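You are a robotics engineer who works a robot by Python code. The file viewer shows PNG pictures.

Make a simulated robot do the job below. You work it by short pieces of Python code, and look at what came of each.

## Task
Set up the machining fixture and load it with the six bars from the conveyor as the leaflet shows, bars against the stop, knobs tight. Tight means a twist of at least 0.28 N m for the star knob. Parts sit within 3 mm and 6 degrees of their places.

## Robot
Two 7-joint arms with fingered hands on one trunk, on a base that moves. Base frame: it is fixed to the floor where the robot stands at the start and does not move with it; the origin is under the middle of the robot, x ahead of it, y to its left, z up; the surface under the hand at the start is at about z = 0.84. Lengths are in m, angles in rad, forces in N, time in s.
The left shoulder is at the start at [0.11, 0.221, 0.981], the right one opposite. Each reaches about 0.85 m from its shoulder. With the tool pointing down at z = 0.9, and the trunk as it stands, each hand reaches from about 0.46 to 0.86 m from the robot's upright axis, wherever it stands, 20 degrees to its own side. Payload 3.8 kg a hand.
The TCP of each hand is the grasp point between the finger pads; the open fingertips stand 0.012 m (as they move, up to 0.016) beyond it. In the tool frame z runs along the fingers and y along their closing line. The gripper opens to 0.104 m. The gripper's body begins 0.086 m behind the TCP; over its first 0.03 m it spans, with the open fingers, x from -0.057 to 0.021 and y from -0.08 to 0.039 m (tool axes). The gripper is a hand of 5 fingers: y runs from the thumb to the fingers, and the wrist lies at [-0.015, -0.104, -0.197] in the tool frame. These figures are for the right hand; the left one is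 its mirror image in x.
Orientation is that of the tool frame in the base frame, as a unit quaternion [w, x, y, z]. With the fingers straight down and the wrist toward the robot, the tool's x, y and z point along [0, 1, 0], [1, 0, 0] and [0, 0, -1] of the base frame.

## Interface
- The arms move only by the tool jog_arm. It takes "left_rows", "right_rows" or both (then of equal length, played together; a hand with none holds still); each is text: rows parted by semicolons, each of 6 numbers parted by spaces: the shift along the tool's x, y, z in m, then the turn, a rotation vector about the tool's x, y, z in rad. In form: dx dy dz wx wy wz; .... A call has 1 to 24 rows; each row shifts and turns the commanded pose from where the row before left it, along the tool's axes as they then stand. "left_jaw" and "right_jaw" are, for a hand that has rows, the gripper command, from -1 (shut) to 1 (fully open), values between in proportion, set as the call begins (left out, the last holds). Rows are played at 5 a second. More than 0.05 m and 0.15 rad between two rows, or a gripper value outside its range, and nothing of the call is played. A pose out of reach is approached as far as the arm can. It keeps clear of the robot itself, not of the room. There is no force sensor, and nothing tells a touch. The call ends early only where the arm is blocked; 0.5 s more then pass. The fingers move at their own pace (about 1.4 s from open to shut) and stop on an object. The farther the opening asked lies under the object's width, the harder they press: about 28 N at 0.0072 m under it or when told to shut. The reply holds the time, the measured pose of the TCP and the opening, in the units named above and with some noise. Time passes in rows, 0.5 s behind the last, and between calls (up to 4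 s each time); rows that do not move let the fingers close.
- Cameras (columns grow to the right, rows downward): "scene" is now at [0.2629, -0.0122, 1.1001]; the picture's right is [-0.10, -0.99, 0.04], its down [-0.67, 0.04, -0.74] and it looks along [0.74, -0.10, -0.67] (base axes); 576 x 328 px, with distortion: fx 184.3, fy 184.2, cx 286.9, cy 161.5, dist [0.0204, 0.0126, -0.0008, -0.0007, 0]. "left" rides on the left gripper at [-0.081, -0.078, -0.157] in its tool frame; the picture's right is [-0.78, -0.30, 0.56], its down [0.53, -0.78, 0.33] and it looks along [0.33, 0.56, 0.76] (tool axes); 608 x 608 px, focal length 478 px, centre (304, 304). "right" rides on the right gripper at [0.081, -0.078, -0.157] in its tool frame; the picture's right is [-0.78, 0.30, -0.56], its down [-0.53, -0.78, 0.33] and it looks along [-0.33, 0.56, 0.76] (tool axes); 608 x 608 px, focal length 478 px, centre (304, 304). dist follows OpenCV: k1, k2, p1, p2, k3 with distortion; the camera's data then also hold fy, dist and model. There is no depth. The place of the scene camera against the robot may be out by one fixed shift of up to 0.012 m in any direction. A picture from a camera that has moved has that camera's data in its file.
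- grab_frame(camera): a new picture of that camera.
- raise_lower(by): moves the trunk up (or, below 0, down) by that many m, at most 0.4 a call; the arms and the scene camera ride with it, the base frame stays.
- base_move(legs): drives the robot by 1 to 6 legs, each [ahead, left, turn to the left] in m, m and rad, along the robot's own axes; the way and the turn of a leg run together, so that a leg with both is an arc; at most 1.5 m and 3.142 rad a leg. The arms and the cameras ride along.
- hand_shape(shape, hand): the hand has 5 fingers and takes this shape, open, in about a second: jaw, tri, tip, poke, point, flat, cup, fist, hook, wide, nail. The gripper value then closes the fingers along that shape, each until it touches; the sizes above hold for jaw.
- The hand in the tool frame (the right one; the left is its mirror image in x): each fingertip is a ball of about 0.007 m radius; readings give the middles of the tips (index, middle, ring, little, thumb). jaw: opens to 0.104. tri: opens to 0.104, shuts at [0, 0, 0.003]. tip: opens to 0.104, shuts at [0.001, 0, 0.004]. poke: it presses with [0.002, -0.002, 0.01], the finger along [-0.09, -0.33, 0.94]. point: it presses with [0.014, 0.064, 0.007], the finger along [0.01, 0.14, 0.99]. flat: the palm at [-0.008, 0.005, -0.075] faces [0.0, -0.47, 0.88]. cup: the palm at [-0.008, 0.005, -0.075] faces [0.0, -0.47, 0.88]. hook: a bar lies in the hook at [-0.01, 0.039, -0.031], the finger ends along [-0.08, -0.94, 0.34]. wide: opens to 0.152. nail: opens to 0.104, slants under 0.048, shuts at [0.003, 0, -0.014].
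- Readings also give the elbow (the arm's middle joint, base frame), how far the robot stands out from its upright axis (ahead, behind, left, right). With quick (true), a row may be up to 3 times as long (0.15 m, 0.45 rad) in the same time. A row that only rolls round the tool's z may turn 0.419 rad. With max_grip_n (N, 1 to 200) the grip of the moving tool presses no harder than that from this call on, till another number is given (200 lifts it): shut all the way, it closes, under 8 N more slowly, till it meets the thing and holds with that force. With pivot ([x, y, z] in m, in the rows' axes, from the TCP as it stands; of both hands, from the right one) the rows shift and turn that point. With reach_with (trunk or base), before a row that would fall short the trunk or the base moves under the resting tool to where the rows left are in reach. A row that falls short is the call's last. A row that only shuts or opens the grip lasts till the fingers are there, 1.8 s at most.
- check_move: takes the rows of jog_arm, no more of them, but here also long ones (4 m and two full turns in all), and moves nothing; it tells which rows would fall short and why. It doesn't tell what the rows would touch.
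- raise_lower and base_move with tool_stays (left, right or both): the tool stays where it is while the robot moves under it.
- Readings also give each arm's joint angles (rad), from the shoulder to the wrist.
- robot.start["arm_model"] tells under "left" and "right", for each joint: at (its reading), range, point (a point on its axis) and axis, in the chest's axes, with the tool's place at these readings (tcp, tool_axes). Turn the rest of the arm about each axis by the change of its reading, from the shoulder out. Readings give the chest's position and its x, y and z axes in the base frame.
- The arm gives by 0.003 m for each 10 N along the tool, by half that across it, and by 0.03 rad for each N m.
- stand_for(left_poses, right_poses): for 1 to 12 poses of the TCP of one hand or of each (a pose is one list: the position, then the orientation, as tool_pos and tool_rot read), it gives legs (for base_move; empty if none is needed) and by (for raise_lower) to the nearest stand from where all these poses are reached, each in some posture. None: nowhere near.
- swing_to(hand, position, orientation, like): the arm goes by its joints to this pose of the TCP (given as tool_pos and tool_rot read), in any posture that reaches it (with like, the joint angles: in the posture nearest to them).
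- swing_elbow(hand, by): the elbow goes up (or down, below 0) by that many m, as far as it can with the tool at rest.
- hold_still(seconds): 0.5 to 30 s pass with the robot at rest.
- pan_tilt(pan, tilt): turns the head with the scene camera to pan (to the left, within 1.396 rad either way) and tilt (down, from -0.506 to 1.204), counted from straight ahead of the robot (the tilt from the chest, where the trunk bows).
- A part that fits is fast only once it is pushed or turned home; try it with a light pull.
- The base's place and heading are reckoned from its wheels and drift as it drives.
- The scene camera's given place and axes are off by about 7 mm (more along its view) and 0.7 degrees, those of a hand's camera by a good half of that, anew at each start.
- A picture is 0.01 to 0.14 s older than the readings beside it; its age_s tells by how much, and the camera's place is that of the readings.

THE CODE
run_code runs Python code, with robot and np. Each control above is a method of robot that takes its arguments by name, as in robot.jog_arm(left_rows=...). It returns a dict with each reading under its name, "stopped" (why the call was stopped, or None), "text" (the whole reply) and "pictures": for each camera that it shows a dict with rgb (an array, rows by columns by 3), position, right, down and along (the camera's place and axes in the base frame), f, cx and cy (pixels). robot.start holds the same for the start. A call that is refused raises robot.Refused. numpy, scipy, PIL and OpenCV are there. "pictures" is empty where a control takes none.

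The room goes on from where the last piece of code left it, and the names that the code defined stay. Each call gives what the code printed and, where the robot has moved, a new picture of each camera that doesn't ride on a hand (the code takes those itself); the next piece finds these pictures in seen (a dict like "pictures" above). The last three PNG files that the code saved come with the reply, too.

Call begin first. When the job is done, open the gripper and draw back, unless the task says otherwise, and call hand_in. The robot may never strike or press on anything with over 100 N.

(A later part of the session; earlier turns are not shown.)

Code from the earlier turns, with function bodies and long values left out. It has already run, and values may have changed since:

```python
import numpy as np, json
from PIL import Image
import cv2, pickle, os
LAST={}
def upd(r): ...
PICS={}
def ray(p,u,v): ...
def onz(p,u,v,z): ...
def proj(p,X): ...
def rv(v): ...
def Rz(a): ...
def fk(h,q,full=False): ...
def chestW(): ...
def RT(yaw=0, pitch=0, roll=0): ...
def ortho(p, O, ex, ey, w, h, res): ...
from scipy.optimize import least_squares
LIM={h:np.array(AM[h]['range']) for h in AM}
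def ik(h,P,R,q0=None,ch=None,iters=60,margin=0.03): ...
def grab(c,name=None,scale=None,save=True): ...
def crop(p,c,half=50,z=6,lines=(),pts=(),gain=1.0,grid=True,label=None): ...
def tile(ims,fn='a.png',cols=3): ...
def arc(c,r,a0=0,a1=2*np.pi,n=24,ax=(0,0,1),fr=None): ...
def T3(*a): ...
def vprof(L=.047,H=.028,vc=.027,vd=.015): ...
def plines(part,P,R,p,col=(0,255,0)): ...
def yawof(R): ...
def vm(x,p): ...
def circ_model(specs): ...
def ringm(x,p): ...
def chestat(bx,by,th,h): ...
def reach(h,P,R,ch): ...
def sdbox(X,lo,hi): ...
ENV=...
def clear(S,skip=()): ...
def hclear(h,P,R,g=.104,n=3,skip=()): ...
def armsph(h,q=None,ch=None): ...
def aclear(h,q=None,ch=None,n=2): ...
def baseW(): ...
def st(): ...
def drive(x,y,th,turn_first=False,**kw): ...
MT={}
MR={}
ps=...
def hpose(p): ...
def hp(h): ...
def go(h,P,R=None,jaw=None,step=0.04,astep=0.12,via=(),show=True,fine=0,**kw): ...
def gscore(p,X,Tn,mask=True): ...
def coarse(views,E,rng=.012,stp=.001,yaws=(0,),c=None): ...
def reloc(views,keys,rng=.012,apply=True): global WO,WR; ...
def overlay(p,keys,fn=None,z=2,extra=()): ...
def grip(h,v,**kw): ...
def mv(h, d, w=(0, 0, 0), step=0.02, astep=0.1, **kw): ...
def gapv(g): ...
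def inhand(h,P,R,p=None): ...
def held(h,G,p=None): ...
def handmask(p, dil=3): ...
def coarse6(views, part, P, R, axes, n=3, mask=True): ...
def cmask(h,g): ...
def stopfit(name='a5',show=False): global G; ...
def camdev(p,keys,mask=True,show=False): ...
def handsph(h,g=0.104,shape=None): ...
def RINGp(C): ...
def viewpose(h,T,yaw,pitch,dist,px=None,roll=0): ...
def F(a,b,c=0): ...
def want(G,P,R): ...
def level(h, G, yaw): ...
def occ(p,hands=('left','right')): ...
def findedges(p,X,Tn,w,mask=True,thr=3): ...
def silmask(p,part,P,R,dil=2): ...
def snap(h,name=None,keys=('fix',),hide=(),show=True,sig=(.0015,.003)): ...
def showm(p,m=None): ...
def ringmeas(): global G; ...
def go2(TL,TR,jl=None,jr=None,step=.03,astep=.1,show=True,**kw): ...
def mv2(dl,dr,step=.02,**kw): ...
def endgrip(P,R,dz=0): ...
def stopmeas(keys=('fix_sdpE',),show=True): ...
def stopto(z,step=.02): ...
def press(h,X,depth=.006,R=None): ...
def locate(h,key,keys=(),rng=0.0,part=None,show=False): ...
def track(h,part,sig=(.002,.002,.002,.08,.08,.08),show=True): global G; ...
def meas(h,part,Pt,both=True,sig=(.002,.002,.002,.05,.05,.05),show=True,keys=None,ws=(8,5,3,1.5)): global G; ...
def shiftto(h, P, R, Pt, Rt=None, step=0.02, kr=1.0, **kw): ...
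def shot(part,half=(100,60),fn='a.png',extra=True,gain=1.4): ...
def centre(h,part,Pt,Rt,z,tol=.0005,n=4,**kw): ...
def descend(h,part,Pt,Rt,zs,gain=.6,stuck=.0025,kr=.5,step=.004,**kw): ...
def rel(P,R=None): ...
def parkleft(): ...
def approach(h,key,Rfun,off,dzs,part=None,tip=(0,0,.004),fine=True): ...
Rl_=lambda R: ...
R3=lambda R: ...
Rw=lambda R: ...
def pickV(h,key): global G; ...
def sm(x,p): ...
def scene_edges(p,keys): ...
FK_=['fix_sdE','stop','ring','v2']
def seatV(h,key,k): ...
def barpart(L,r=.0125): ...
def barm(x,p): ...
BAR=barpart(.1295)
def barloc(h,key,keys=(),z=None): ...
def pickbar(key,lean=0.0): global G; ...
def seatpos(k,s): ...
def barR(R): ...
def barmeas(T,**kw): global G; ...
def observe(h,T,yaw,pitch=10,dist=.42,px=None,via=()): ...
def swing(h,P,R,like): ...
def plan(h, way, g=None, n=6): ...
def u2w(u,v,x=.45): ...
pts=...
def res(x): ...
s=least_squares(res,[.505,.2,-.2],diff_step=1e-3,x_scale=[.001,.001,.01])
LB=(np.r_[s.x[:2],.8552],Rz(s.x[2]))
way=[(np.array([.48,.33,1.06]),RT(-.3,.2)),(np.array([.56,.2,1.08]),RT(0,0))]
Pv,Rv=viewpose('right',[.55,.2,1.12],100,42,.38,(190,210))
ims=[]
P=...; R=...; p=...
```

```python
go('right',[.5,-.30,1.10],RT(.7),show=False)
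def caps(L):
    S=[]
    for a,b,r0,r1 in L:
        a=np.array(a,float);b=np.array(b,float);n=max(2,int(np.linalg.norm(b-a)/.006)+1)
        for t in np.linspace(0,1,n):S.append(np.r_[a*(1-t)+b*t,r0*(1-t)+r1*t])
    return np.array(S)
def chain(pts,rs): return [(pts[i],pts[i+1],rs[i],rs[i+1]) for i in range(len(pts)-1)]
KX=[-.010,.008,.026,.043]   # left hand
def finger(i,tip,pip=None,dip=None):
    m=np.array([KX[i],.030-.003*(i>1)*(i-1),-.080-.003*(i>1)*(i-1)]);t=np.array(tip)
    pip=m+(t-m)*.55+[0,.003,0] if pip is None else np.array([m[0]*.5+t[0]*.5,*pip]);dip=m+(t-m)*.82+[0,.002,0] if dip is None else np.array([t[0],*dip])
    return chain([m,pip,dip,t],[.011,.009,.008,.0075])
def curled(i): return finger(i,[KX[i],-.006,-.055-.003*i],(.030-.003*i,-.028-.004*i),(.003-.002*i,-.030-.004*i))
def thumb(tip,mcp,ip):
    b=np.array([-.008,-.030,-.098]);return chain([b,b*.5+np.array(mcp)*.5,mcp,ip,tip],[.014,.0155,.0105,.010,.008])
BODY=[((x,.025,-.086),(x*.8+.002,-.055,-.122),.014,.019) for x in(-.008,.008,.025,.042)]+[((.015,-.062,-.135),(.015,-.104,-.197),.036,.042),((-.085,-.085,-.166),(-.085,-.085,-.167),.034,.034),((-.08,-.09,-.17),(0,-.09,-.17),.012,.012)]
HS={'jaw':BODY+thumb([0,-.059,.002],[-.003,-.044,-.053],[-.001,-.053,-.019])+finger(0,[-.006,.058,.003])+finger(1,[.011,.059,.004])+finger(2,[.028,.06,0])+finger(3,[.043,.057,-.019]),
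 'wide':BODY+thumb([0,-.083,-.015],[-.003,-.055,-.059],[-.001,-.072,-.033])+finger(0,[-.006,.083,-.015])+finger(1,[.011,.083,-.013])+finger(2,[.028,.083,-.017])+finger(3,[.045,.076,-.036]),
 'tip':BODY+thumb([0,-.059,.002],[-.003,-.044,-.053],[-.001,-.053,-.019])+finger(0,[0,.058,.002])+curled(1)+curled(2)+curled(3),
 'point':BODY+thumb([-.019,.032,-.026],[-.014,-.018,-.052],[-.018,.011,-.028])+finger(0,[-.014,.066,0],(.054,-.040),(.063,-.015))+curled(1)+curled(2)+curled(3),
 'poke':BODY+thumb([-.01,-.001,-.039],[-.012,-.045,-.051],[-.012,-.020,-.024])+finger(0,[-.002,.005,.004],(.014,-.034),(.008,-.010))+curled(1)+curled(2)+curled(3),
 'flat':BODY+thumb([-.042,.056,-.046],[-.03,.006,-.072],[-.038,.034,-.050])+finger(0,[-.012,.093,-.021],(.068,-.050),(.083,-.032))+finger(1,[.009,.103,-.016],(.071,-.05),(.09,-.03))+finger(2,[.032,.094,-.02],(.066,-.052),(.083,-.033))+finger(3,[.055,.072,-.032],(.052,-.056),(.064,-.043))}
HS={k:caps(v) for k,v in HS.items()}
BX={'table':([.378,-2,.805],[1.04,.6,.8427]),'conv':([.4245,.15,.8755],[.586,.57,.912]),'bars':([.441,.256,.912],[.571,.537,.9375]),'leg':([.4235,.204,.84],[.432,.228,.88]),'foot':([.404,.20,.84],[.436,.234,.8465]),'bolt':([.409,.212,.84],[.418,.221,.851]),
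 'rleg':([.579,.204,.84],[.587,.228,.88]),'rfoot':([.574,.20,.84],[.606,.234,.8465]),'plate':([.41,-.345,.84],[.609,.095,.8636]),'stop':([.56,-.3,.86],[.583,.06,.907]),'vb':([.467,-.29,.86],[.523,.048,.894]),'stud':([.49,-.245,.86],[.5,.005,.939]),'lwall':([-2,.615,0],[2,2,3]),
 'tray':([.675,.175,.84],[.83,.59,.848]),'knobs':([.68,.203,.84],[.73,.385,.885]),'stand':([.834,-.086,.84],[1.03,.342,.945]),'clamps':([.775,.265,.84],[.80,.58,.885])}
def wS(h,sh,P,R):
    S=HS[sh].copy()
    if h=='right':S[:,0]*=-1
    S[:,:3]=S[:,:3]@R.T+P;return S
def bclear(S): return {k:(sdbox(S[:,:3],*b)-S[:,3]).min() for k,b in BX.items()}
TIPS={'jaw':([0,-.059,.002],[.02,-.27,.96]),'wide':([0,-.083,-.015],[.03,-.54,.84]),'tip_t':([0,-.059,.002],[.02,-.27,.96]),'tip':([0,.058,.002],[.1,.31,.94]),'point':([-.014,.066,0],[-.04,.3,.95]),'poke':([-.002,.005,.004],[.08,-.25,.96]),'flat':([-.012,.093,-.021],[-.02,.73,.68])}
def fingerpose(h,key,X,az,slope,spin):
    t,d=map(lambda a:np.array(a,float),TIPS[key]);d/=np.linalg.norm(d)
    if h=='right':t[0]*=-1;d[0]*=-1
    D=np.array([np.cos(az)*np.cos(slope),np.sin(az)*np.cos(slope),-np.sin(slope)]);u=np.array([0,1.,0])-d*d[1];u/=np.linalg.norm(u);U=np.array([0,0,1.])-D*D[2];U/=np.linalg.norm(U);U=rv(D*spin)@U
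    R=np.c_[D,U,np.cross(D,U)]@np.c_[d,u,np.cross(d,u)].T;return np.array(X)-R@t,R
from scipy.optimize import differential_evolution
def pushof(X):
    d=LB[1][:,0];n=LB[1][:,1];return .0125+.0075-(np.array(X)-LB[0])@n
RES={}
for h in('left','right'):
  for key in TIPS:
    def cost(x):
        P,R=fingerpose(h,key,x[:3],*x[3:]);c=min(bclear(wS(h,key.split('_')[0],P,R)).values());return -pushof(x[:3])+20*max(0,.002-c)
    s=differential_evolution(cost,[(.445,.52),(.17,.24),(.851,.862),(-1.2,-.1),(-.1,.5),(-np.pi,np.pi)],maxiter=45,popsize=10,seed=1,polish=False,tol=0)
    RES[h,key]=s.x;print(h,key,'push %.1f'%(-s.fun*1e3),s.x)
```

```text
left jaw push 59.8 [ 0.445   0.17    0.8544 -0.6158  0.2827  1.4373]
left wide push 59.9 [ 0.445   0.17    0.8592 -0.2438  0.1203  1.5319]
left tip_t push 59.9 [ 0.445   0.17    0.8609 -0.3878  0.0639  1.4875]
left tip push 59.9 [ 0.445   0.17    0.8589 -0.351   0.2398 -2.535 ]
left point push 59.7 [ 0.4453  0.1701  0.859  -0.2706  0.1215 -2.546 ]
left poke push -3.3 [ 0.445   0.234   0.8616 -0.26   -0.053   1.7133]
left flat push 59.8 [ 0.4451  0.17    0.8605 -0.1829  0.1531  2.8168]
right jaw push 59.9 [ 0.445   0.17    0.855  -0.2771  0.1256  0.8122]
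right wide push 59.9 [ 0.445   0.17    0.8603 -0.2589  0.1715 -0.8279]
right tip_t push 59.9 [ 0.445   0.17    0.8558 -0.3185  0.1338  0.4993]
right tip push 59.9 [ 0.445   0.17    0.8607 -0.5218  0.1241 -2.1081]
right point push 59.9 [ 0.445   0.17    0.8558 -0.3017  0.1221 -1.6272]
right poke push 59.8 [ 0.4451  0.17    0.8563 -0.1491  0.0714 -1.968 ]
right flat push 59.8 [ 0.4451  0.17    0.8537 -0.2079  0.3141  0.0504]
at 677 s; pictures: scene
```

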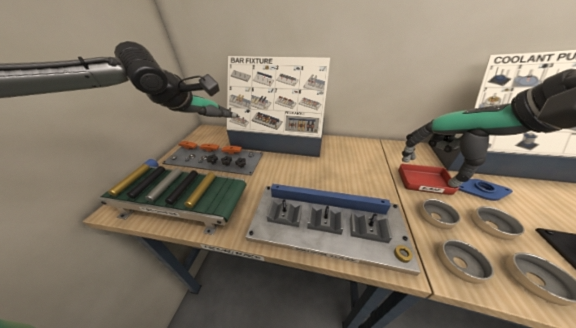

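```python
CN=np.array([.432,.228])
def Xof(x): return np.r_[CN+x[0]*np.array([np.cos(x[3]),np.sin(x[3])])+x[1]*np.array([-np.sin(x[3]),np.cos(x[3])]),x[2]]
for h in('left','right'):
  for key in TIPS:
    def cost(x):
        X=Xof(x);P,R=fingerpose(h,key,X,*x[3:]);c=min(bclear(wS(h,key.split('_')[0],P,R)).values());return -pushof(X)+20*max(0,.0015-c)
    s=differential_evolution(cost,[(.01,.1),(.008,.025),(.851,.864),(-1.2,-.1),(-.1,.5),(-np.pi,np.pi)],maxiter=90,popsize=12,seed=1,polish=False,tol=0)
    RES[h,key]=s.x;P,R=fingerpose(h,key,Xof(s.x),*s.x[3:]);c=bclear(wS(h,key.split('_')[0],P,R));print(h,key,'push %.1f'%(-s.fun*1e3),s.x,[(k,round(c[k]*1e3)) for k in sorted(c,key=c.get)[:4]],'wrist',np.round(P+R@[.015 if h=='left' else -.015,-.104,-.197],2))
```

```text
left jaw push 7.0 [ 0.0325  0.0104  0.8552 -0.5412  0.1242  2.466 ] [('table', 2), ('leg', 2), ('conv', 2), ('foot', 3)] wrist [0.35 0.35 0.96]
left wide push 5.5 [ 0.0299  0.0107  0.8529 -0.5293  0.2142  3.085 ] [('table', 2), ('leg', 2), ('conv', 2), ('bars', 2)] wrist [0.36 0.27 1.  ]
left tip_t push 6.8 [ 0.0386  0.0114  0.8548 -0.5037  0.1861  1.3385] [('leg', 2), ('conv', 2), ('table', 2), ('foot', 4)] wrist [0.36 0.39 0.88]
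left tip push 15.8 [ 0.0194  0.0081  0.8563 -1.1141  0.1274 -2.7194] [('conv', 2), ('leg', 2), ('table', 2), ('foot', 3)] wrist [0.28 0.39 0.96]
left point push 8.5 [ 0.0133  0.008   0.8624 -0.9504  0.082  -2.2752] [('conv', 2), ('table', 2), ('leg', 2), ('foot', 9)] wrist [0.24 0.36 0.93]
left poke push -2.0 [ 0.0106  0.0083  0.8633 -0.2991 -0.0081  1.5851] [('leg', 2), ('conv', 2), ('table', 3), ('foot', 10)] wrist [0.33 0.43 0.9 ]
left flat push -4.9 [ 0.0101  0.0093  0.8539 -0.1291  0.2785 -0.0664] [('leg', 2), ('table', 2), ('conv', 2), ('foot', 3)] wrist [0.19 0.29 0.92]
right jaw push 7.6 [ 0.0322  0.0103  0.8595 -0.5592  0.101  -0.3873] [('leg', 2), ('bars', 2), ('conv', 2), ('table', 2)] wrist [0.28 0.27 0.8 ]
right wide push 7.0 [ 0.024   0.0112  0.8526 -0.6862  0.2583 -0.6811] [('conv', 2), ('leg', 2), ('table', 2), ('foot', 2)] wrist [0.28 0.25 0.81]
right tip_t push 2.3 [ 0.0248  0.0106  0.8524 -0.4766  0.2529  0.5985] [('leg', 2), ('table', 2), ('conv', 2), ('foot', 3)] wrist [0.3  0.35 0.81]
right tip push 25.3 [ 0.0288  0.008   0.8562 -1.1923  0.1107 -1.1494] [('conv', 2), ('leg', 2), ('table', 2), ('foot', 4)] wrist [0.27 0.39 0.88]
right point push 23.9 [ 0.0274  0.0088  0.8605 -1.1998  0.042  -1.6848] [('leg', 2), ('conv', 2), ('bolt', 3), ('foot', 4)] wrist [0.27 0.39 0.9 ]
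right poke push -0.6 [ 0.0103  0.0089  0.8637 -0.468  -0.0979 -1.849 ] [('conv', 2), ('leg', 2), ('table', 2), ('bolt', 2)] wrist [0.23 0.18 0.92]
right flat push 13.7 [ 0.0341  0.0096  0.8602 -0.6932  0.0069  3.1384] [('conv', 1), ('leg', 2), ('foot', 2), ('table', 2)] wrist [0.27 0.4  0.87]
at 677 s; pictures: none, as the robot has not moved
```

```python
rng_=np.random.default_rng(0)
def iks(h,P,R,ch=None,n=25):
    out=[]
    for i in range(n):
        q0=LIM[h][:,0]+rng_.random(7)*(LIM[h][:,1]-LIM[h][:,0]);q,e=ik(h,P,R,q0,ch,margin=.08)
        if e<1e-3:out.append(q)
    return out
for h,key in[('left','tip'),('left','point'),('right','tip'),('right','point'),('left','flat')]:
    def cost(x):
        X=Xof(x);P,R=fingerpose(h,key,X,*x[3:]);c=min(bclear(wS(h,key,P,R)).values());return -pushof(X)+20*max(0,.0015-c)
    s=differential_evolution(cost,[(.01,.1),(.008,.025),(.851,.864),(-1.57,-.7),(-.1,.5),(-4.7,0)],maxiter=120,popsize=12,seed=2,polish=False,tol=0)
    RES[h,key]=s.x;P,R=fingerpose(h,key,Xof(s.x),*s.x[3:]);c=bclear(wS(h,key,P,R));print(h,key,'push %.1f'%(-s.fun*1e3),s.x,Xof(s.x),[(k,round(c[k]*1e3)) for k in sorted(c,key=c.get)[:4]],'wrist',np.round(P+R@[.015 if h=='left' else -.015,-.104,-.197],2))
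    for b in([(.043,-.095,0,.19)] if h=='left' else [(0,.15,0,.2),(-.1,.2,.2,.1),(0,.15,.4,.1),(-.15,.2,0,.05)]):
        ch=chestat(*b);qs=iks(h,P,R,ch,12);print('   ',b,len(qs),[(np.round(q,2).tolist(),aclear(h,q,ch,1)) for q in qs[:2]])
```

```text
left tip push 16.2 [ 0.0201  0.0083  0.8538 -1.109   0.1628 -2.6906] [0.4484 0.2137 0.8538] [('conv', 2), ('table', 2), ('leg', 2), ('foot', 2)] wrist [0.28 0.38 0.96]
    (0.043, -0.095, 0, 0.19) 9 [([0.1, -0.13, 0.95, 1.93, -2.01, 1.92, -1.91], [('conv', 97)]), ([-1.07, 1.2, 0.53, 1.93, -0.38, 0.62, -2.4], [('conv', 97)])]
left point push 8.7 [ 0.0142  0.008   0.8636 -0.9218  0.0572 -2.2855] [0.4469 0.2216 0.8636] [('conv', 2), ('table', 2), ('leg', 2), ('foot', 10)] wrist [0.23 0.36 0.93]
    (0.043, -0.095, 0, 0.19) 9 [([-0.08, -0.23, 0.96, 2.01, -1.85, 1.7, -2.37], [('table', 125)]), ([-0.28, -0.07, 0.79, 2.01, 1.47, -1.47, 0.81], [('table', 125)])]
right tip push 25.4 [ 0.0289  0.008   0.8573 -1.1911  0.0965 -1.1631] [0.4502 0.2041 0.8573] [('conv', 1), ('leg', 2), ('table', 2), ('foot', 5)] wrist [0.27 0.39 0.88]
    (0, 0.15, 0, 0.2) 0 []
    (-0.1, 0.2, 0.2, 0.1) 3 [([0.49, -0.28, -0.74, 1.4, -1.61, -1.84, 0.27], [('table', 68)]), ([0.56, -0.21, -0.83, 1.4, 1.66, 1.93, -2.87], [('table', 68)])]
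    (0, 0.15, 0.4, 0.1) 0 []
code13:18: RuntimeWarning: divide by zero encountered in scalar divide
  m=np.abs(dq).max(); q=np.clip(q+dq*min(1,0.3/m),lo,hi)
    (-0.15, 0.2, 0, 0.05) 0 []
right point push 24.6 [ 0.0266  0.0087  0.8638 -1.2702 -0.0064 -1.5387] [0.4482 0.2052 0.8638] [('leg', 2), ('conv', 2), ('foot', 2), ('bolt', 4)] wrist [0.28 0.4  0.88]
    (0, 0.15, 0, 0.2) 0 []
    (-0.1, 0.2, 0.2, 0.1) 4 [([0.55, -0.32, -0.75, 1.3, 1.45, 1.91, 2.92], [('table', 61)]), ([0.57, -0.31, -0.76, 1.3, -1.67, -1.93, -0.22], [('table', 61)])]
    (0, 0.15, 0.4, 0.1) 0 []
    (-0.15, 0.2, 0, 0.05) 0 []
left flat push -55.2 [ 0.0186  0.008   0.8593 -0.7021  0.1195 -0.1346] [0.4514 0.2221 0.8593] [('table', -2), ('conv', -2), ('leg', 1), ('foot', 7)] wrist [0.26 0.41 0.88]
    (0.043, -0.095, 0, 0.19) 9 [([1.51, 1.54, -2.48, 1.67, 0.77, 0.83, 0.42], [('table', 76)]), ([0.16, -0.12, 1.1, 1.67, 1.16, -1.8, -1.51], [('table', 76)])]
at 677 s; pictures: none, as the robot has not moved
```

```python
xA=np.array([.020,.0088,.8545,-1.109,.16,-2.69]);XA=Xof(xA);PA,RA=fingerpose('left','tip',XA,*xA[3:]);DA=np.array([np.cos(xA[3])*np.cos(xA[4]),np.sin(xA[3])*np.cos(xA[4]),-np.sin(xA[4])])
print(PA,RA,'cam',PA+RA@MT['left'],RA@MR['left'][:,2],'thumb',PA+RA@[0,-.059,.002])
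for b in(0,.01,.02,.03,.045,.06,.08):
    c=bclear(wS('left','tip',PA-b*DA,RA));print(b,XA-b*DA,[(k,round(c[k]*1e3)) for k in sorted(c,key=c.get)[:3]],'push %.1f'%(pushof(XA-b*DA)*1e3))
ch=chestW()
for q in sorted(iks('left',PA,RA,ch,24),key=lambda q:q[0]):print(np.round(q,2),armsph('left',q)[0][:3],aclear('left',q,n=1))
st()
```

```text
[0.422 0.214 0.906] [[-0.7983  0.4476  0.4028]
 [-0.4362  0.0313 -0.8993]
 [-0.4151 -0.8937  0.1703]] cam [0.3885 0.3881 0.9826] [ 0.2883 -0.813  -0.5059] thumb [0.3964 0.2104 0.9591]
0 [0.4488 0.214  0.8545] [('conv', 1), ('table', 2), ('leg', 2)] push 15.8
0.01 [0.4444 0.2229 0.8561] [('conv', 2), ('leg', 2), ('foot', 3)] push 7.8
0.02 [0.44   0.2317 0.8577] [('leg', 1), ('conv', 3), ('foot', 4)] push -0.2
0.03 [0.4356 0.2405 0.8593] [('conv', 4), ('leg', 6), ('foot', 7)] push -8.2
0.045 [0.429  0.2538 0.8617] [('conv', 4), ('table', 11), ('foot', 17)] push -20.1
0.06 [0.4224 0.267  0.8641] [('conv', 4), ('table', 14), ('foot', 30)] push -32.1
0.08 [0.4136 0.2847 0.8672] [('conv', 6), ('table', 17), ('bars', 45)] push -48.1
[-0.83  1.02  0.42  1.89 -0.71  0.72 -2.17] [-0.0149  0.3798  1.098 ] [('conv', 97)]
[-0.77  2.12 -0.42  1.89 -1.99 -0.98 -0.34] [0.2047 0.378  1.2792] [('conv', 97)]
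[-0.71  2.05 -0.43  1.89 -2.06 -0.92 -0.31] [0.1883 0.3867 1.2747] [('conv', 97)]
[-0.69  0.85  0.43  1.89 -0.97  0.85 -2.01] [-0.0295  0.3516  1.0563] [('conv', 97)]
[-0.55  0.63  0.49  1.89 -1.23  1.05 -1.89] [-0.0334  0.3071  1.0063] [('conv', 97)]
[-0.48  0.53  0.52  1.89 -1.34  1.15 -1.86] [-0.0295  0.2837  0.9851] [('conv', 97)]
[-0.42  0.43  0.56  1.89 -1.42  1.25 -1.84] [-0.0226  0.2614  0.9675] [('conv', 97)]
[-0.3   0.27  0.64  1.89 -1.57  1.42 -1.82] [-0.0022  0.2196  0.9407] [('conv', 97)]
[-0.15  0.09  0.76  1.89  1.39 -1.64  1.3 ] [0.0341 0.1706 0.9198] [('conv', 97)]
[-0.08  0.03  0.81  1.89 -1.82  1.71 -1.86] [0.0501 0.1539 0.9155] [('conv', 97)]
[ 1.04  1.7  -1.81  1.89  0.29  0.62 -2.92] [0.0684 0.4167 1.2061] [('conv', 97)]
[ 1.04  1.7  -1.82  1.89  0.29  0.62 -2.92] [0.0683 0.4167 1.206 ] [('conv', 97)]
[ 1.8   0.21  2.47  1.89 -1.24 -1.8  -0.38] [0.3608 0.2008 1.2238] [('conv', 97)]
[ 1.81  0.23  2.47  1.89 -1.25 -1.79 -0.38] [0.3597 0.2044 1.2266] [('conv', 97)]
[ 1.82  1.8  -2.49  1.89 -0.05  0.6  -2.66] [0.0365 0.4122 1.1747] [('conv', 97)]
[ 2.86  1.34  2.49  1.89 -2.44 -0.72 -0.08] [0.1201 0.4114 1.2437] [('conv', 97)]
left [0.5605 0.2023 1.0802] z [-0.0011 -0.0016 -1.    ] gap 0.0 q [-0.703, 1.902, 0.892, 1.958, 1.388, -1.054, 0.763] elb [0.1766 0.392  1.2739] [('lwall', 149), ('conv', 295)] [('conv', 131), ('stop', 211)]
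right [ 0.5    -0.2968  1.1018] z [ 0.0097 -0.0025 -1.    ] gap 0.0702 q [1.534, 1.239, -1.154, 2.068, 1.593, -1.213, 0.134] elb [ 0.1921 -0.5857  1.205 ] [('table', 329), ('stud3', 344)] [('stud3', 155), ('stop', 186)]
base [ 0.0432 -0.0946 -0.0137] chest [ 0.0369 -0.0975  1.2091] pitch 0.083 trunk [-0.279, 0.177] out [0.632, 0.376, 0.563, 0.561] t 677.3
at 677 s; pictures: none, as the robot has not moved
```

```python
upd(robot.hand_shape(shape='tip',hand='left'));grip('left',1)
Ppre=PA-.06*DA+[-.04,-.03,.20]
qt,e=ik('left',Ppre,RA,np.array([-.55,.63,.49,1.89,-1.23,1.05,-1.89]));print(qt,e,Ppre)
def jpreview(h,qa,qb):
    c,Rc=chestW();w={}
    for t in np.linspace(0,1,21):
        q=qa*(1-t)+qb*t;P,R=fk(h,q);P=Rc@P+c;R=Rc@R
        for k,v in [('a_'+k,v) for k,v in aclear(h,q)]+hclear(h,P,R):w[k]=min(w.get(k,999),v)
    print(sorted(w.items(),key=lambda kv:kv[1])[:4])
jpreview('left',np.array(LAST['left_joint angles']),qt)
for like in([-.7,2.05,-.43,1.89,-2.06,-.92,-.31],[-.7,2.05,-.43,1.89,1.08,.92,2.83],[-.5,.6,.5,1.89,1.9,-1.05,1.25],[1.04,1.7,-1.81,1.89,.29,.62,-2.92]):
    q,e=ik('left',Ppre,RA,np.array(like));print(q,e);jpreview('left',np.array(LAST['left_joint angles']),q)
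```

```text
gap 0.1021 [[0.0011, 0.0573, 0.0029], [0.0088, -0.002, -0.0468], [0.0254, -0.0066, -0.0551], [0.0366, -0.0073, -0.0625], [-0.0004, -0.0608, 0.0018]]
[-0.817   0.6433  1.18    2.2748 -0.9791  1.2845 -1.4756] 0.0 [0.3556 0.237  1.1156]
[('conv', 118), ('a_lwall', 124), ('lwall', 145), ('table', 200)]
[ 0.3504  2.5341 -1.1512  2.2746 -2.4702 -1.0332  0.2172] 0.0
[('conv', 118), ('a_lwall', 149), ('lwall', 154), ('a_conv', 191)]
[-0.0172  2.5356 -1.1015  2.2595  0.977   1.2272  2.972 ] 0.03731471631152218
[('conv', 16), ('stop', 97), ('plate', 106), ('table', 110)]
[-0.7853  0.6324  1.1708  2.275   2.144  -1.3059  1.6803] 0.0
[('conv', 100), ('a_lwall', 124), ('lwall', 158), ('table', 194)]
[ 1.0271  2.3691 -1.4027  2.2746  0.031   0.8581 -2.3542] 0.0
[('conv', 116), ('lwall', 138), ('a_lwall', 149), ('table', 200)]
at 679 s; pictures: scene
```

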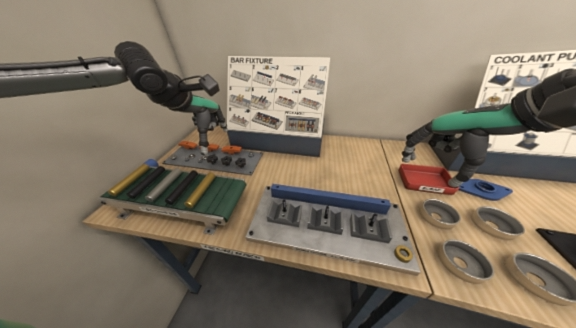

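```python
try: swing('left',Ppre,RA,qt)
except robot.Refused as e: print(e)
st()
way=[(PA-.06*DA+[-.04,0,.03],RA),(PA-.06*DA+[-.03,0,.0],RA),(PA-.06*DA,RA),(PA,RA)];plan('left',way)
```

```text
target q [-0.817   0.6433  1.18    2.2748 -0.9791  1.2845 -1.4756] 0.0
left [0.356  0.2364 1.1154] z [ 0.4034 -0.8986  0.1727] gap 0.0971 q [1.004, 2.377, -1.388, 2.278, 0.061, 0.86, -2.375] elb [-0.0652  0.3479  1.3224] [('lwall', 166), ('conv', 266)] [('conv', 120), ('lwall', 159)]
right [ 0.5001 -0.2967  1.1013] z [ 0.0034 -0.0029 -1.    ] gap 0.0702 q [1.553, 1.237, -1.169, 2.063, 1.602, -1.215, 0.133] elb [ 0.194  -0.5861  1.2021] [('table', 329), ('stud3', 344)] [('stud3', 155), ('stop', 185)]
base [ 0.0432 -0.0946 -0.0137] chest [ 0.0373 -0.0977  1.2077] pitch 0.084 trunk [-0.279, 0.177] out [0.524, 0.376, 0.557, 0.56] t 682.6
 plan q [ 1.18  1.71 -1.93  1.89  0.24  0.61 -2.89] err 0.0000 [('table', -7), ('conv', 2), ('a_conv', 97), ('a_table', 104)] | every row is in reach
at 683 s; pictures: scene
```

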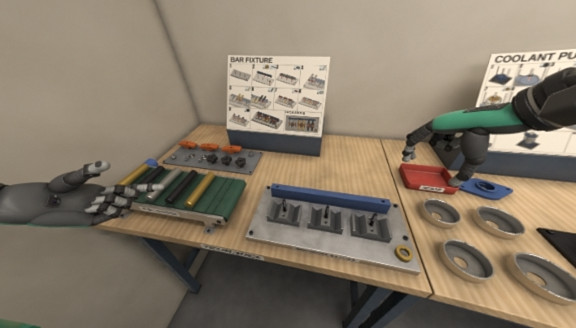

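```python
def boxl(lo,hi,col=(0,255,0)):
    c=np.array([[x,y,z] for x in(lo[0],hi[0]) for y in(lo[1],hi[1]) for z in(lo[2],hi[2])])
    return [(c[[i,j]],col) for i in range(8) for j in range(i) if bin(i^j).count('1')==1]
go('left',*way[0],step=.03);go('left',way[1][0]+[0,0,.006],RA,step=.012)
p=snap('left',keys=['fix_sE','stop','v1','v2','v3'])
L=boxl([.4235,.204,.8465],[.432,.228,.8755])+boxl([.404,.20,.8427],[.436,.234,.8465],(255,255,0))+boxl([.4245,.16,.8755],[.431,.4,.911],(0,255,255))
tile([crop(p,(304,304),304,1,L,grid=False,gain=1.3),crop(p,[.425,.22,.86],75,4,L,gain=1.5)])
```

```text
left at [0.3545 0.2693 0.9446] err [-1.2  2.3 -1. ] [ 0.24 -0.3   0.03] gap 0.0971 q [1.119, 1.979, -1.89, 1.941, 0.113, 0.815, -2.815] [('lwall', 133), ('conv', 171)]
left at [0.3662 0.2667 0.9218] err [ 0.6 -0.3  0.3] [ 0.18  0.34 -0.08] gap 0.0971 q [1.136, 1.897, -1.934, 1.885, 0.15, 0.794, -2.852] [('lwall', 131), ('conv', 155)]
 snap left [ 1.3 -1.9  1.2 -1.5  2.8  1.5] n 817 med 0.40
at 689 s; pictures: scene, a.png
```

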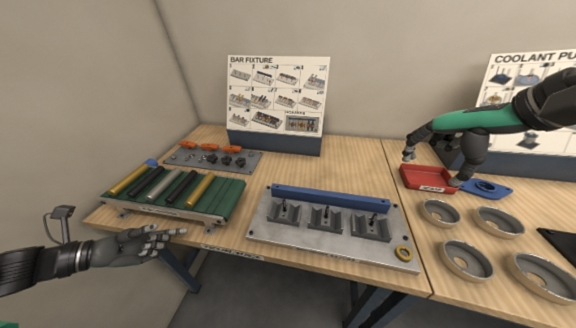

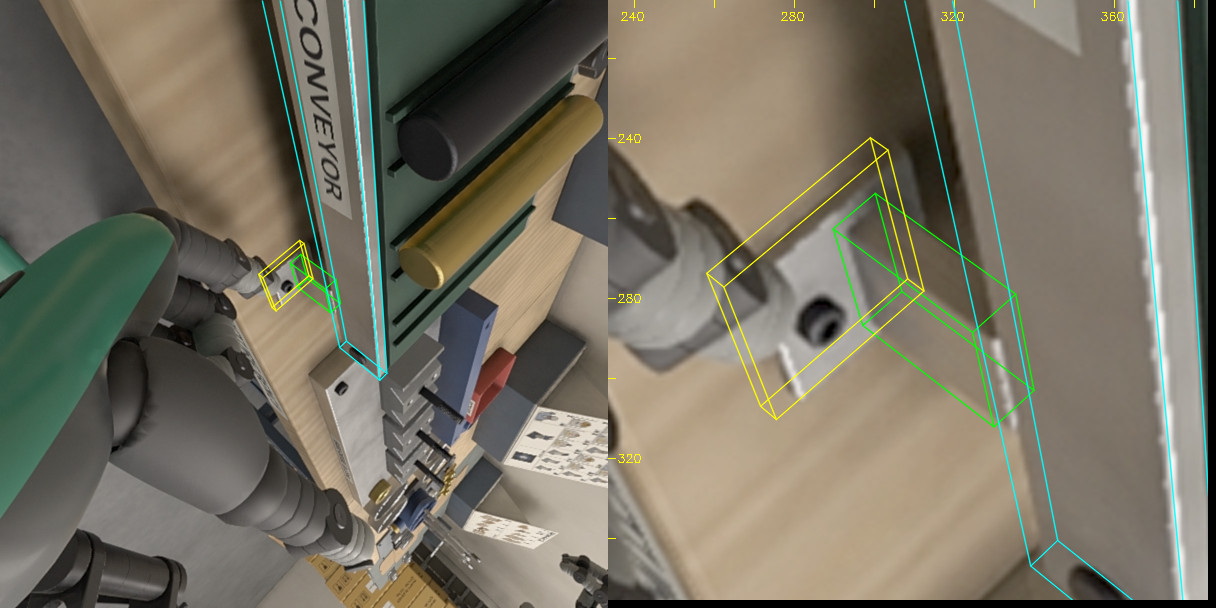

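```python
off=np.array([.001,.002,-.001])
go('left',PA+off-.06*DA,RA,step=.01,fine=1);go('left',PA+off-.045*DA,RA,step=.01,fine=1);print(LAST['left_fingertips'][0])
a=grab('left','v0',save=False)
upd(robot.pan_tilt(pan=.35,tilt=.6))
mv('left',.045*DA,step=.046);print(hp('left')[0]-PA-off,LAST['left_fingertips'][0]);b=grab('left','v1_',save=False)
upd(robot.hold_still(seconds=2));c=grab('left','v2_',save=False);r=grab('right',save=False)
tile([crop(v,[.43,.2,.86],150,2,grid=False,gain=1.4) for v in(a,b,c)])
```

```text
left at [0.3955 0.2704 0.9138] err [-1.1  1.4 -0.7] [ 0.06  0.36 -0.19] gap 0.0971 q [1.148, 1.805, -1.918, 1.806, 0.168, 0.782, -2.827] [('conv', 125), ('lwall', 126)]
left at [0.4045 0.2551 0.9138] err [ 1.3 -0.6  1.7] [-0.25 -0.27 -0.1 ] gap 0.0971 q [1.157, 1.778, -1.922, 1.829, 0.194, 0.742, -2.847] [('conv', 115), ('table', 120)]
[0.0011, 0.0573, 0.0029]
[ 0.0005 -0.      0.0013] [0.0011, 0.0573, 0.0029]
at 700 s; pictures: scene, a.png
```

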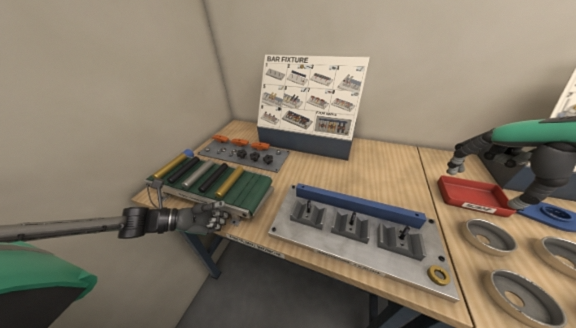

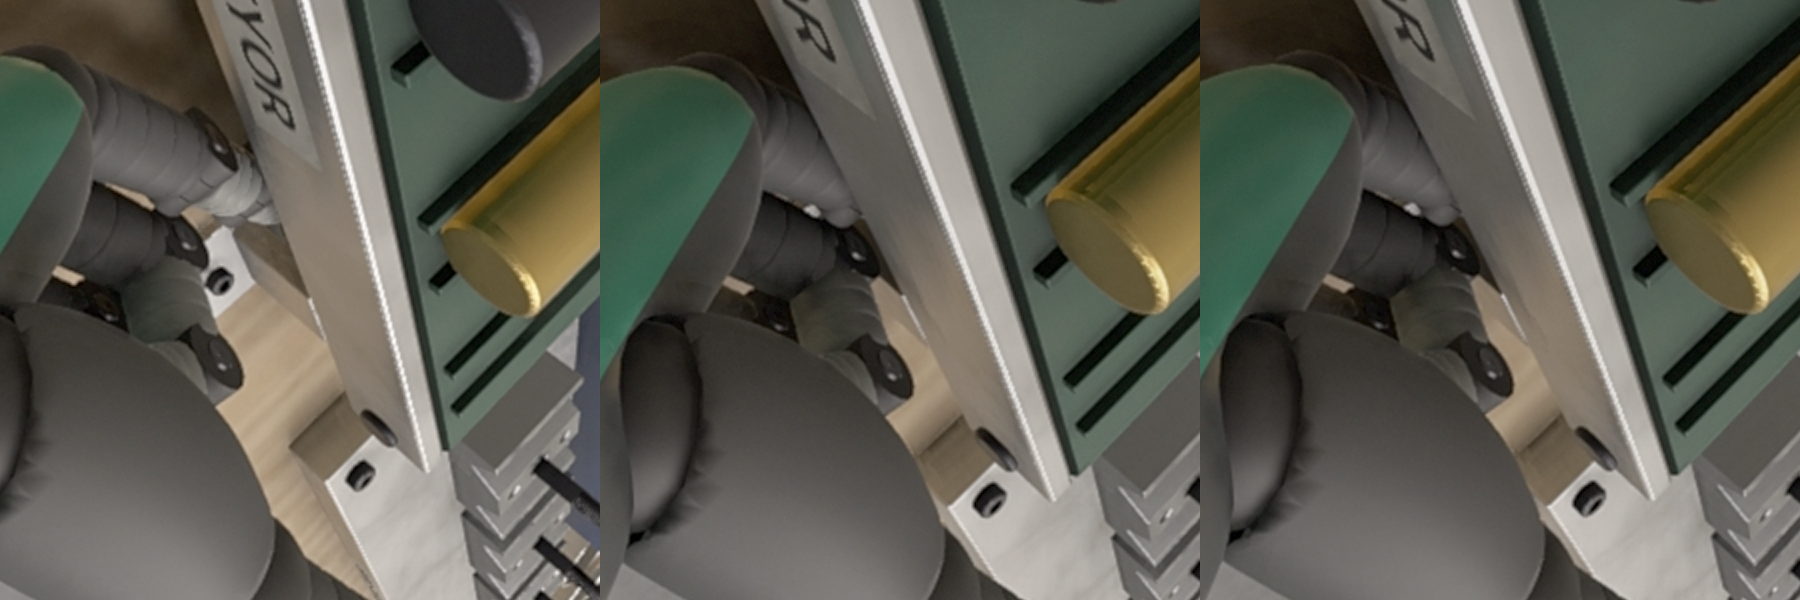

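```python
mv('left',-.06*DA,step=.015);mv('left',[-.035,0,.012],step=.012)
way=[(np.array([.60,-.03,.975]),RT(np.radians(92),np.radians(45)))];plan('right',way)
go('right',*way[0],via=[(np.array([.58,-.15,1.05]),RT(1.2,.4))]);p=snap('right',keys=['fix_sE','stop','v1'])
tile([crop(p,(304,304),304,1,grid=False,gain=1.3),crop(p,[.5,.18,.86],100,3,plines(BAR,*LB,p),gain=1.6)])
```

```text
plan q [ 1.09  0.29 -0.98  0.96  2.33 -1.1  -1.52] err 0.0000 [('stop', 33), ('stud3', 63), ('plate', 71), ('stud2', 75)] | every row is in reach
right at [ 0.5985 -0.0288  0.9771] err [-1.5  1.2  2.1] [-0.11  0.1   0.17] gap 0.0702 q [1.066, 0.267, -0.925, 0.955, 2.264, -1.126, -1.496] [('stud3', 77), ('stop', 96)]
 snap right [ 1.9  0.7 -0.4  3.8 -1.4  1.5] n 138 med 0.24
at 709 s; pictures: scene, a.png
```

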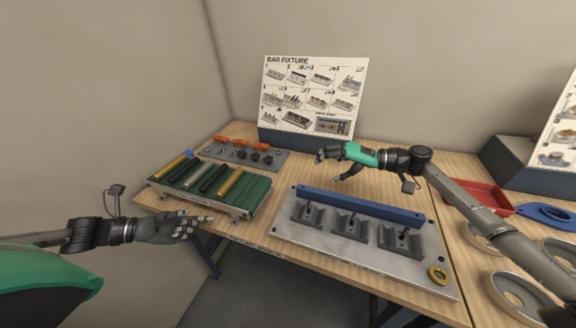

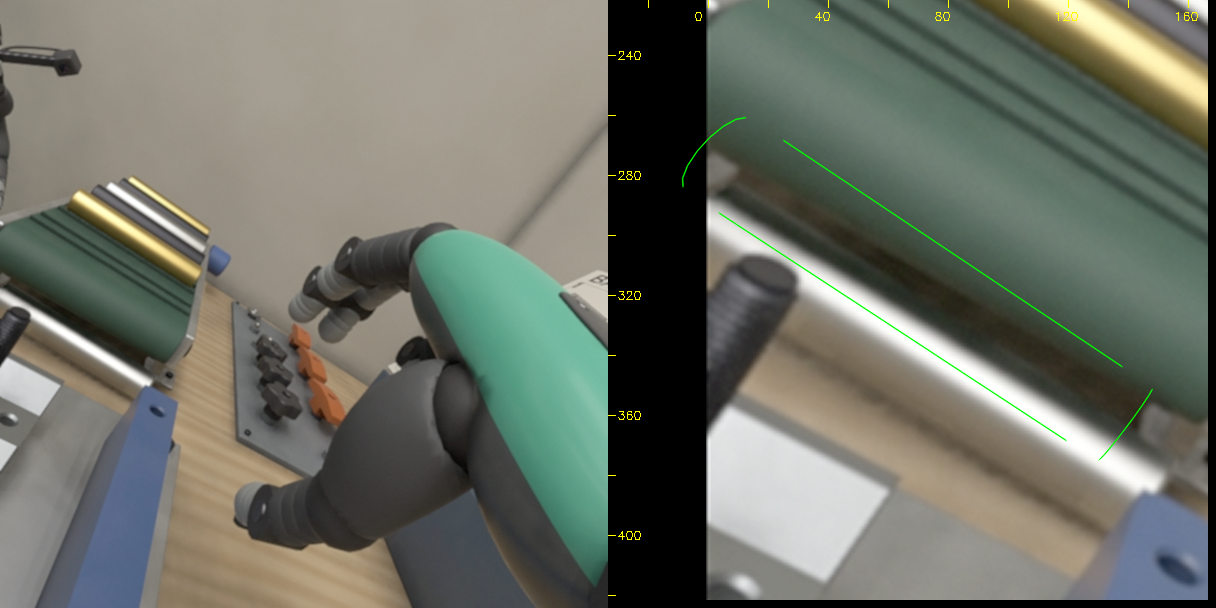

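```python
import inspect
names=[n for n,v in globals().items() if inspect.isfunction(v) and v.__module__ in ('__main__',None) or (inspect.isfunction(v) and v.__globals__ is globals())]
st()
```

```text
upd (r)
grab (c, name=None, scale=None, save=True)
camR (p)
Kmat (p)
ray (p, u, v)
onz (p, u, v, z)
proj (p, X)
tri (obs)
q2R (q)
R2q (R)
rv (v)
Rz (a)
pose (h)
chest ()
fk (h, q, full=False)
st ()
toW (P)
frW (P)
poseB (h)
chestW ()
picW (p)
RT (yaw=0, pitch=0, roll=0)
mkrows (P0, Ra, way, step=0.04, astep=0.12)
rtxt (rows)
perr (h, P, R)
jog (h, rows, jaw=None, **kw)
chk (h, way)
goto (h, P, R=None, jaw=None, step=0.04, astep=0.12, via=(), show=True, **kw)
ortho (p, O, ex, ey, w, h, res)
ik (h, P, R, q0=None, ch=None, iters=60, margin=0.03)
yawrange (h, P, ch=None, pitch=0)
PB (P, R)
survey (h, poses, pre)
sheet (names, fn, cols=4, s=0.75)
fix (p, cal=None)
omap (p, O, ex, ey, w, h, res)
subpk (r)
tracks (O, ex, ey, S=40)
triall (T, ps)
psof (x)
f (x)
ps2 (x)
f2 (x)
_grab0 (c, name=None, scale=None, save=True)
crop (p, c, half=50, z=6, lines=(), pts=(), gain=1.0, grid=True, label=None)
tile (ims, fn='a.png', cols=3)
smooth (p)
seg (A, B, n=10, e=0.08)
frame (ax)
arc (c, r, a0=0, a1=6.283185307179586, n=24, ax=(0, 0, 1), fr=None)
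cyl (p, c0, c1, r, parts='stb', n=10, r1=None)
cat (o)
findedges (p, X, Tn, w, mask=True, thr=3)
shifted (p, d)
efit (views, model, x0, sig, ws=(5, 3, 2, 1.5), noise=True, mask=True, thr=3, show=True)
mlines (model, x, p)
oview (n, x0, x1, y0, y1, z, res=0.0005)
fixmodel (x, p, which='sdprE')
T3 (*a)
inpoly (q, poly)
prism (prof, w, holes=(), ds=0.004, skip=())
vprof (L=0.047, H=0.028, vc=0.027, vd=0.015)
VB (C)
STOP (C)
pfit (views, part, P, R, sig=(0.004, 0.004, 0.002, 0.002, 0.002, 0.05), **kw)
plines (part, P, R, p, col=(0, 255, 0))
yawof (R)
VB0 (C)
vm (x, p)
circ_model (specs)
ringm (x, p)
chestat (bx, by, th, h)
reach (h, P, R, ch)
handsph (h, g=0.104, shape=None)
sdbox (X, lo, hi)
clear (S, skip=())
hclear (h, P, R, g=0.104, n=3, skip=())
armsph (h, q=None, ch=None)
aclear (h, q=None, ch=None, n=2)
baseW ()
drive (x, y, th, turn_first=False, **kw)
hpose (p)
hp (h)
RINGp (C)
scene_edges (p, keys)
gscore (p, X, Tn, mask=True)
coarse (views, E, rng=0.012, stp=0.001, yaws=(0,), c=None)
reloc (views, keys, rng=0.012, apply=True)
overlay (p, keys, fn=None, z=2, extra=())
grip (h, v, **kw)
mv (h, d, w=(0, 0, 0), step=0.02, astep=0.1, **kw)
gapv (g)
inhand (h, P, R, p=None)
held (h, G, p=None)
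handmask (p, dil=3)
coarse6 (views, part, P, R, axes, n=3, mask=True)
cmask (h, g)
stopfit (name='a5', show=False)
camdev (p, keys, mask=True, show=False)
viewpose (h, T, yaw, pitch, dist, px=None, roll=0)
F (a, b, c=0)
want (G, P, R)
level (h, G, yaw)
occ (p, hands=('left', 'right'))
_fe (p, X, Tn, w, mask=True, thr=3)
silmask (p, part, P, R, dil=2)
snap (h, name=None, keys=('fix',), hide=(), show=True, sig=(0.0015, 0.003))
showm (p, m=None)
ringmeas ()
go2 (TL, TR, jl=None, jr=None, step=0.03, astep=0.1, show=True, **kw)
mv2 (dl, dr, step=0.02, **kw)
endgrip (P, R, dz=0)
stopmeas (keys=('fix_sdpE',), show=True)
stopto (z, step=0.02)
press (h, X, depth=0.006, R=None)
locate (h, key, keys=(), rng=0.0, part=None, show=False)
track (h, part, sig=(0.002, 0.002, 0.002, 0.08, 0.08, 0.08), show=True)
meas (h, part, Pt, both=True, sig=(0.002, 0.002, 0.002, 0.05, 0.05, 0.05), show=True, keys=None, ws=(8, 5, 3, 1.5))
shiftto (h, P, R, Pt, Rt=None, step=0.02, kr=1.0, **kw)
shot (part, half=(100, 60), fn='a.png', extra=True, gain=1.4)
centre (h, part, Pt, Rt, z, tol=0.0005, n=4, **kw)
descend (h, part, Pt, Rt, zs, gain=0.6, stuck=0.0025, kr=0.5, step=0.004, **kw)
rel (P, R=None)
parkleft ()
approach (h, key, Rfun, off, dzs, part=None, tip=(0, 0, 0.004), fine=True)
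Rl_ (R)
R3 (R)
Rw (R)
pickV (h, key)
sm (x, p)
seatV (h, key, k)
barm (x, p)
barpart (L, r=0.0125)
BAR (C)
barloc (h, key, keys=(), z=None)
pickbar (key, lean=0.0)
seatpos (k, s)
barR (R)
barmeas (T, **kw)
observe (h, T, yaw, pitch=10, dist=0.42, px=None, via=())
swing (h, P, R, like)
plan (h, way, g=None, n=6)
u2w (u, v, x=0.45)
res (x)
caps (L)
chain (pts, rs)
finger (i, tip, pip=None, dip=None)
curled (i)
thumb (tip, mcp, ip)
wS (h, sh, P, R)
bclear (S)
fingerpose (h, key, X, az, slope, spin)
pushof (X)
cost (x)
Xof (x)
iks (h, P, R, ch=None, n=25)
jpreview (h, qa, qb)
boxl (lo, hi, col=(0, 255, 0))
left [0.3627 0.2681 0.9273] z [ 0.4013 -0.899   0.1752] gap 0.097 q [1.108, 1.906, -1.916, 1.887, 0.171, 0.813, -2.873] elb [0.018  0.4073 1.2323] [('lwall', 131), ('conv', 159)] [('table', 14), ('conv', 27)]
right [ 0.6011 -0.0278  0.9773] z [-0.027   0.7056 -0.7081] gap 0.0702 q [1.066, 0.267, -0.925, 0.955, 2.264, -1.126, -1.496] elb [ 0.3229 -0.3757  1.0599] [('stud3', 77), ('stop', 96)] [('stop', 35), ('stud3', 67)]
base [ 0.0432 -0.0946 -0.0137] chest [ 0.037  -0.0976  1.2099] pitch 0.083 trunk [-0.279, 0.177] out [0.623, 0.376, 0.595, 0.355] t 708.8
at 709 s; pictures: none, as the robot has not moved
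```

```python
pr=snap('right',keys=FK_);pl=snap('left',keys=())
Image.fromarray(np.hstack([pr['rgb'],pl['rgb']])).save('a.png')
im=crop(pr,np.array([.5,.17,.855]),110,5,plines(BAR,*LB,pr) if isinstance(LB,tuple) else (),gain=1.8)
Image.fromarray(im).save('b.png')
```

```text
snap right [ 1.8  1.   0.1  2.  -0.6  0.6] n 143 med 0.31
at 712 s; pictures: a.png, b.png
```

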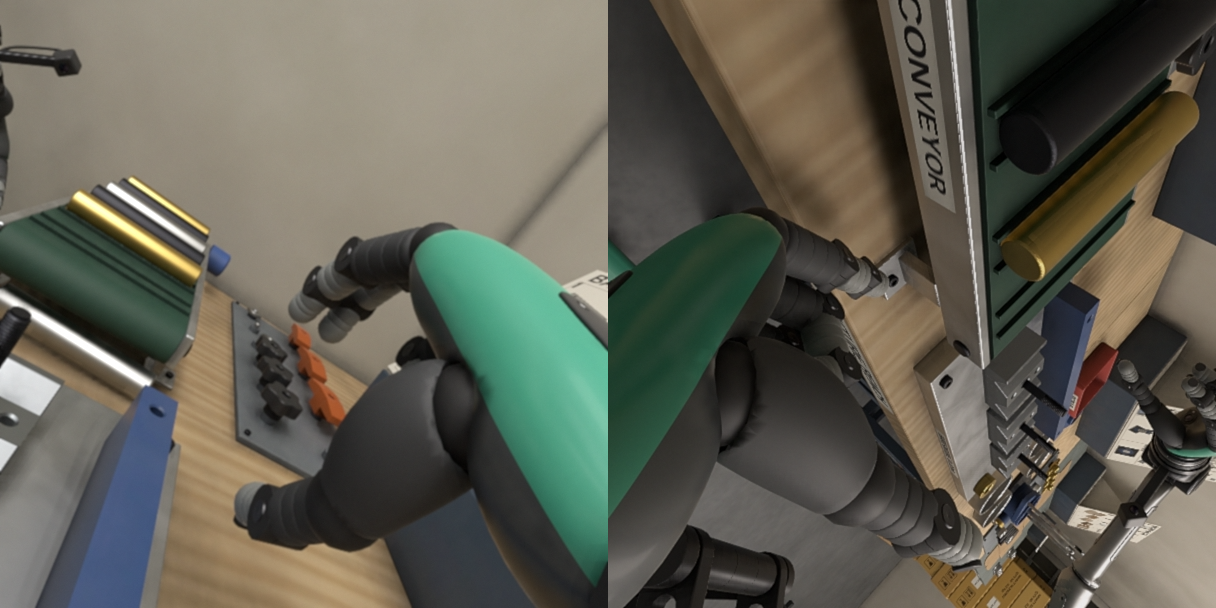

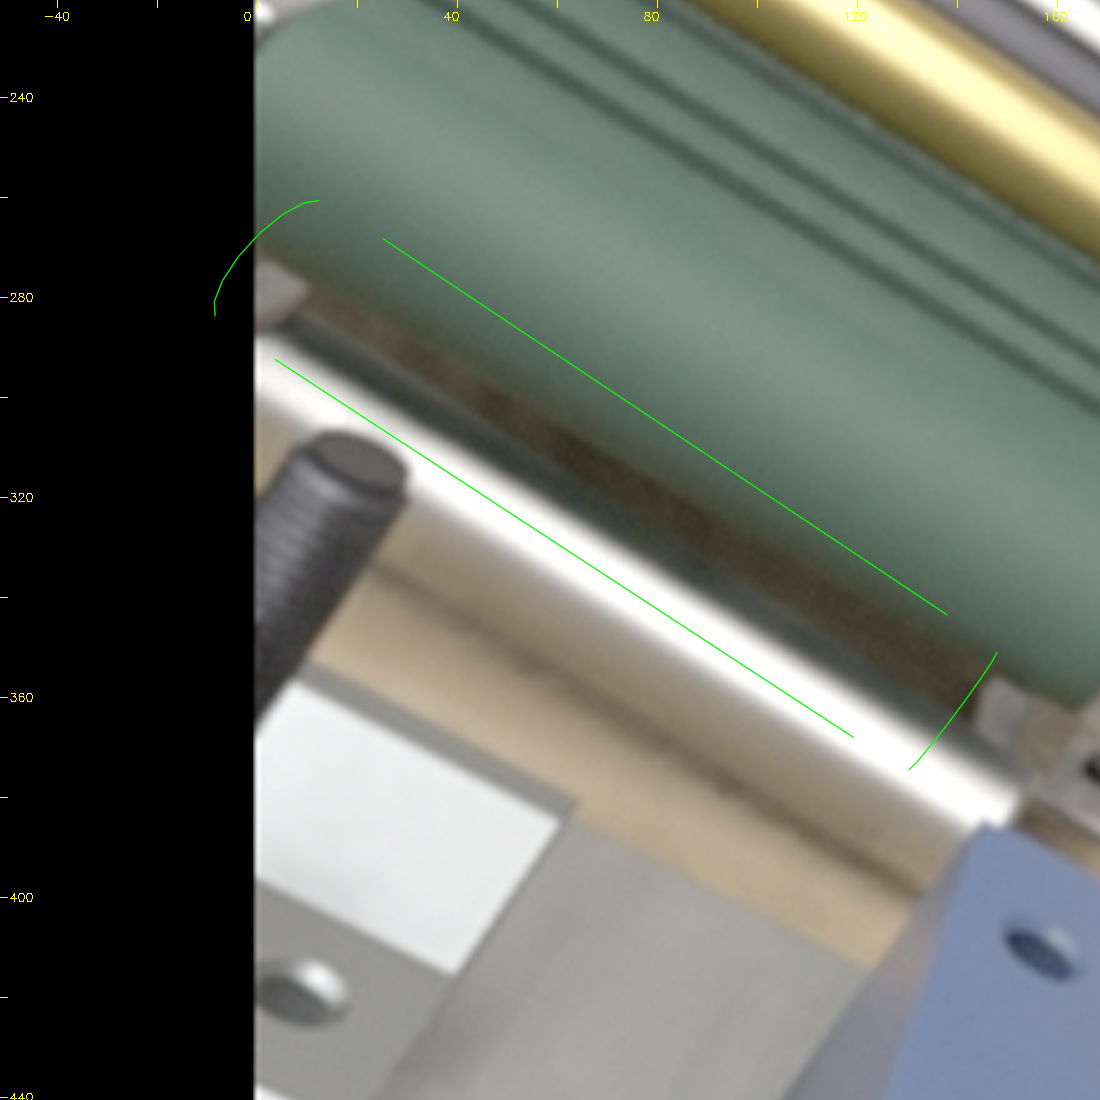

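```python
def tangent_axis(p,u,v,sgn):
    # point on the axis (z=.8552) for a ray that grazes the bar (axis ~ x)
    d=ray(p,u,v);d=d/np.linalg.norm(d);n=np.cross([1,0,0],d);n/=np.linalg.norm(n);n=n*np.sign(n[2])
    C=p['position']-sgn*.0125*n;t=(.8552-C[2])/d[2];return C+t*d
for uv,s in [((10,285),1),((80,330),1),((154,377),1),((25,335),-1),((133,399),-1)]:print(tangent_axis(pr,*uv,s))
ps=grab('scene','s',save=False)
Image.fromarray(crop(ps,np.array([.48,.17,.855]),70,7,gain=1.5)).save('a.png')
```

```text
Traceback (most recent call last):
  File "code119", line 5, in <module>
    for uv,s in [((10,285),1),((80,330),1),((154,377),1),((25,335),-1),((133,399),-1)]:print(tangent_axis(pr,*uv,s))
                                                                                             ~~~~~~~~~~~~^^^^^^^^^^
  File "code119", line 3, in tangent_axis
    d=ray(p,u,v);d=d/np.linalg.norm(d);n=np.cross([1,0,0],d);n/=np.linalg.norm(n);n=n*np.sign(n[2])
                                                                                              ~^^^
IndexError: index 2 is out of bounds for axis 0 with size 2
at 712 s; pictures: none, as the robot has not moved
```

```python
def tangent_axis(p,u,v,sgn):
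    d=np.array(ray(p,u,v)[-1]).ravel();d=d/np.linalg.norm(d);n=np.cross([1,0,0],d);n/=np.linalg.norm(n);n=n*np.sign(n[2])
    C=p['position']-sgn*.0125*n;t=(.8552-C[2])/d[2];return C+t*d
for uv,s in [((10,285),1),((80,330),1),((154,377),1),((25,335),-1),((133,399),-1)]:print(tangent_axis(pr,*uv,s))
ps=grab('scene','s',save=False)
Image.fromarray(crop(ps,np.array([.48,.17,.855]),70,7,gain=1.5)).save('a.png')
```

```text
[0.453  0.1686 0.8552]
[0.5115 0.1603 0.8552]
[0.577  0.1518 0.8552]
[0.4818 0.1664 0.8552]
[0.5729 0.1582 0.8552]
at 714 s; pictures: a.png
```

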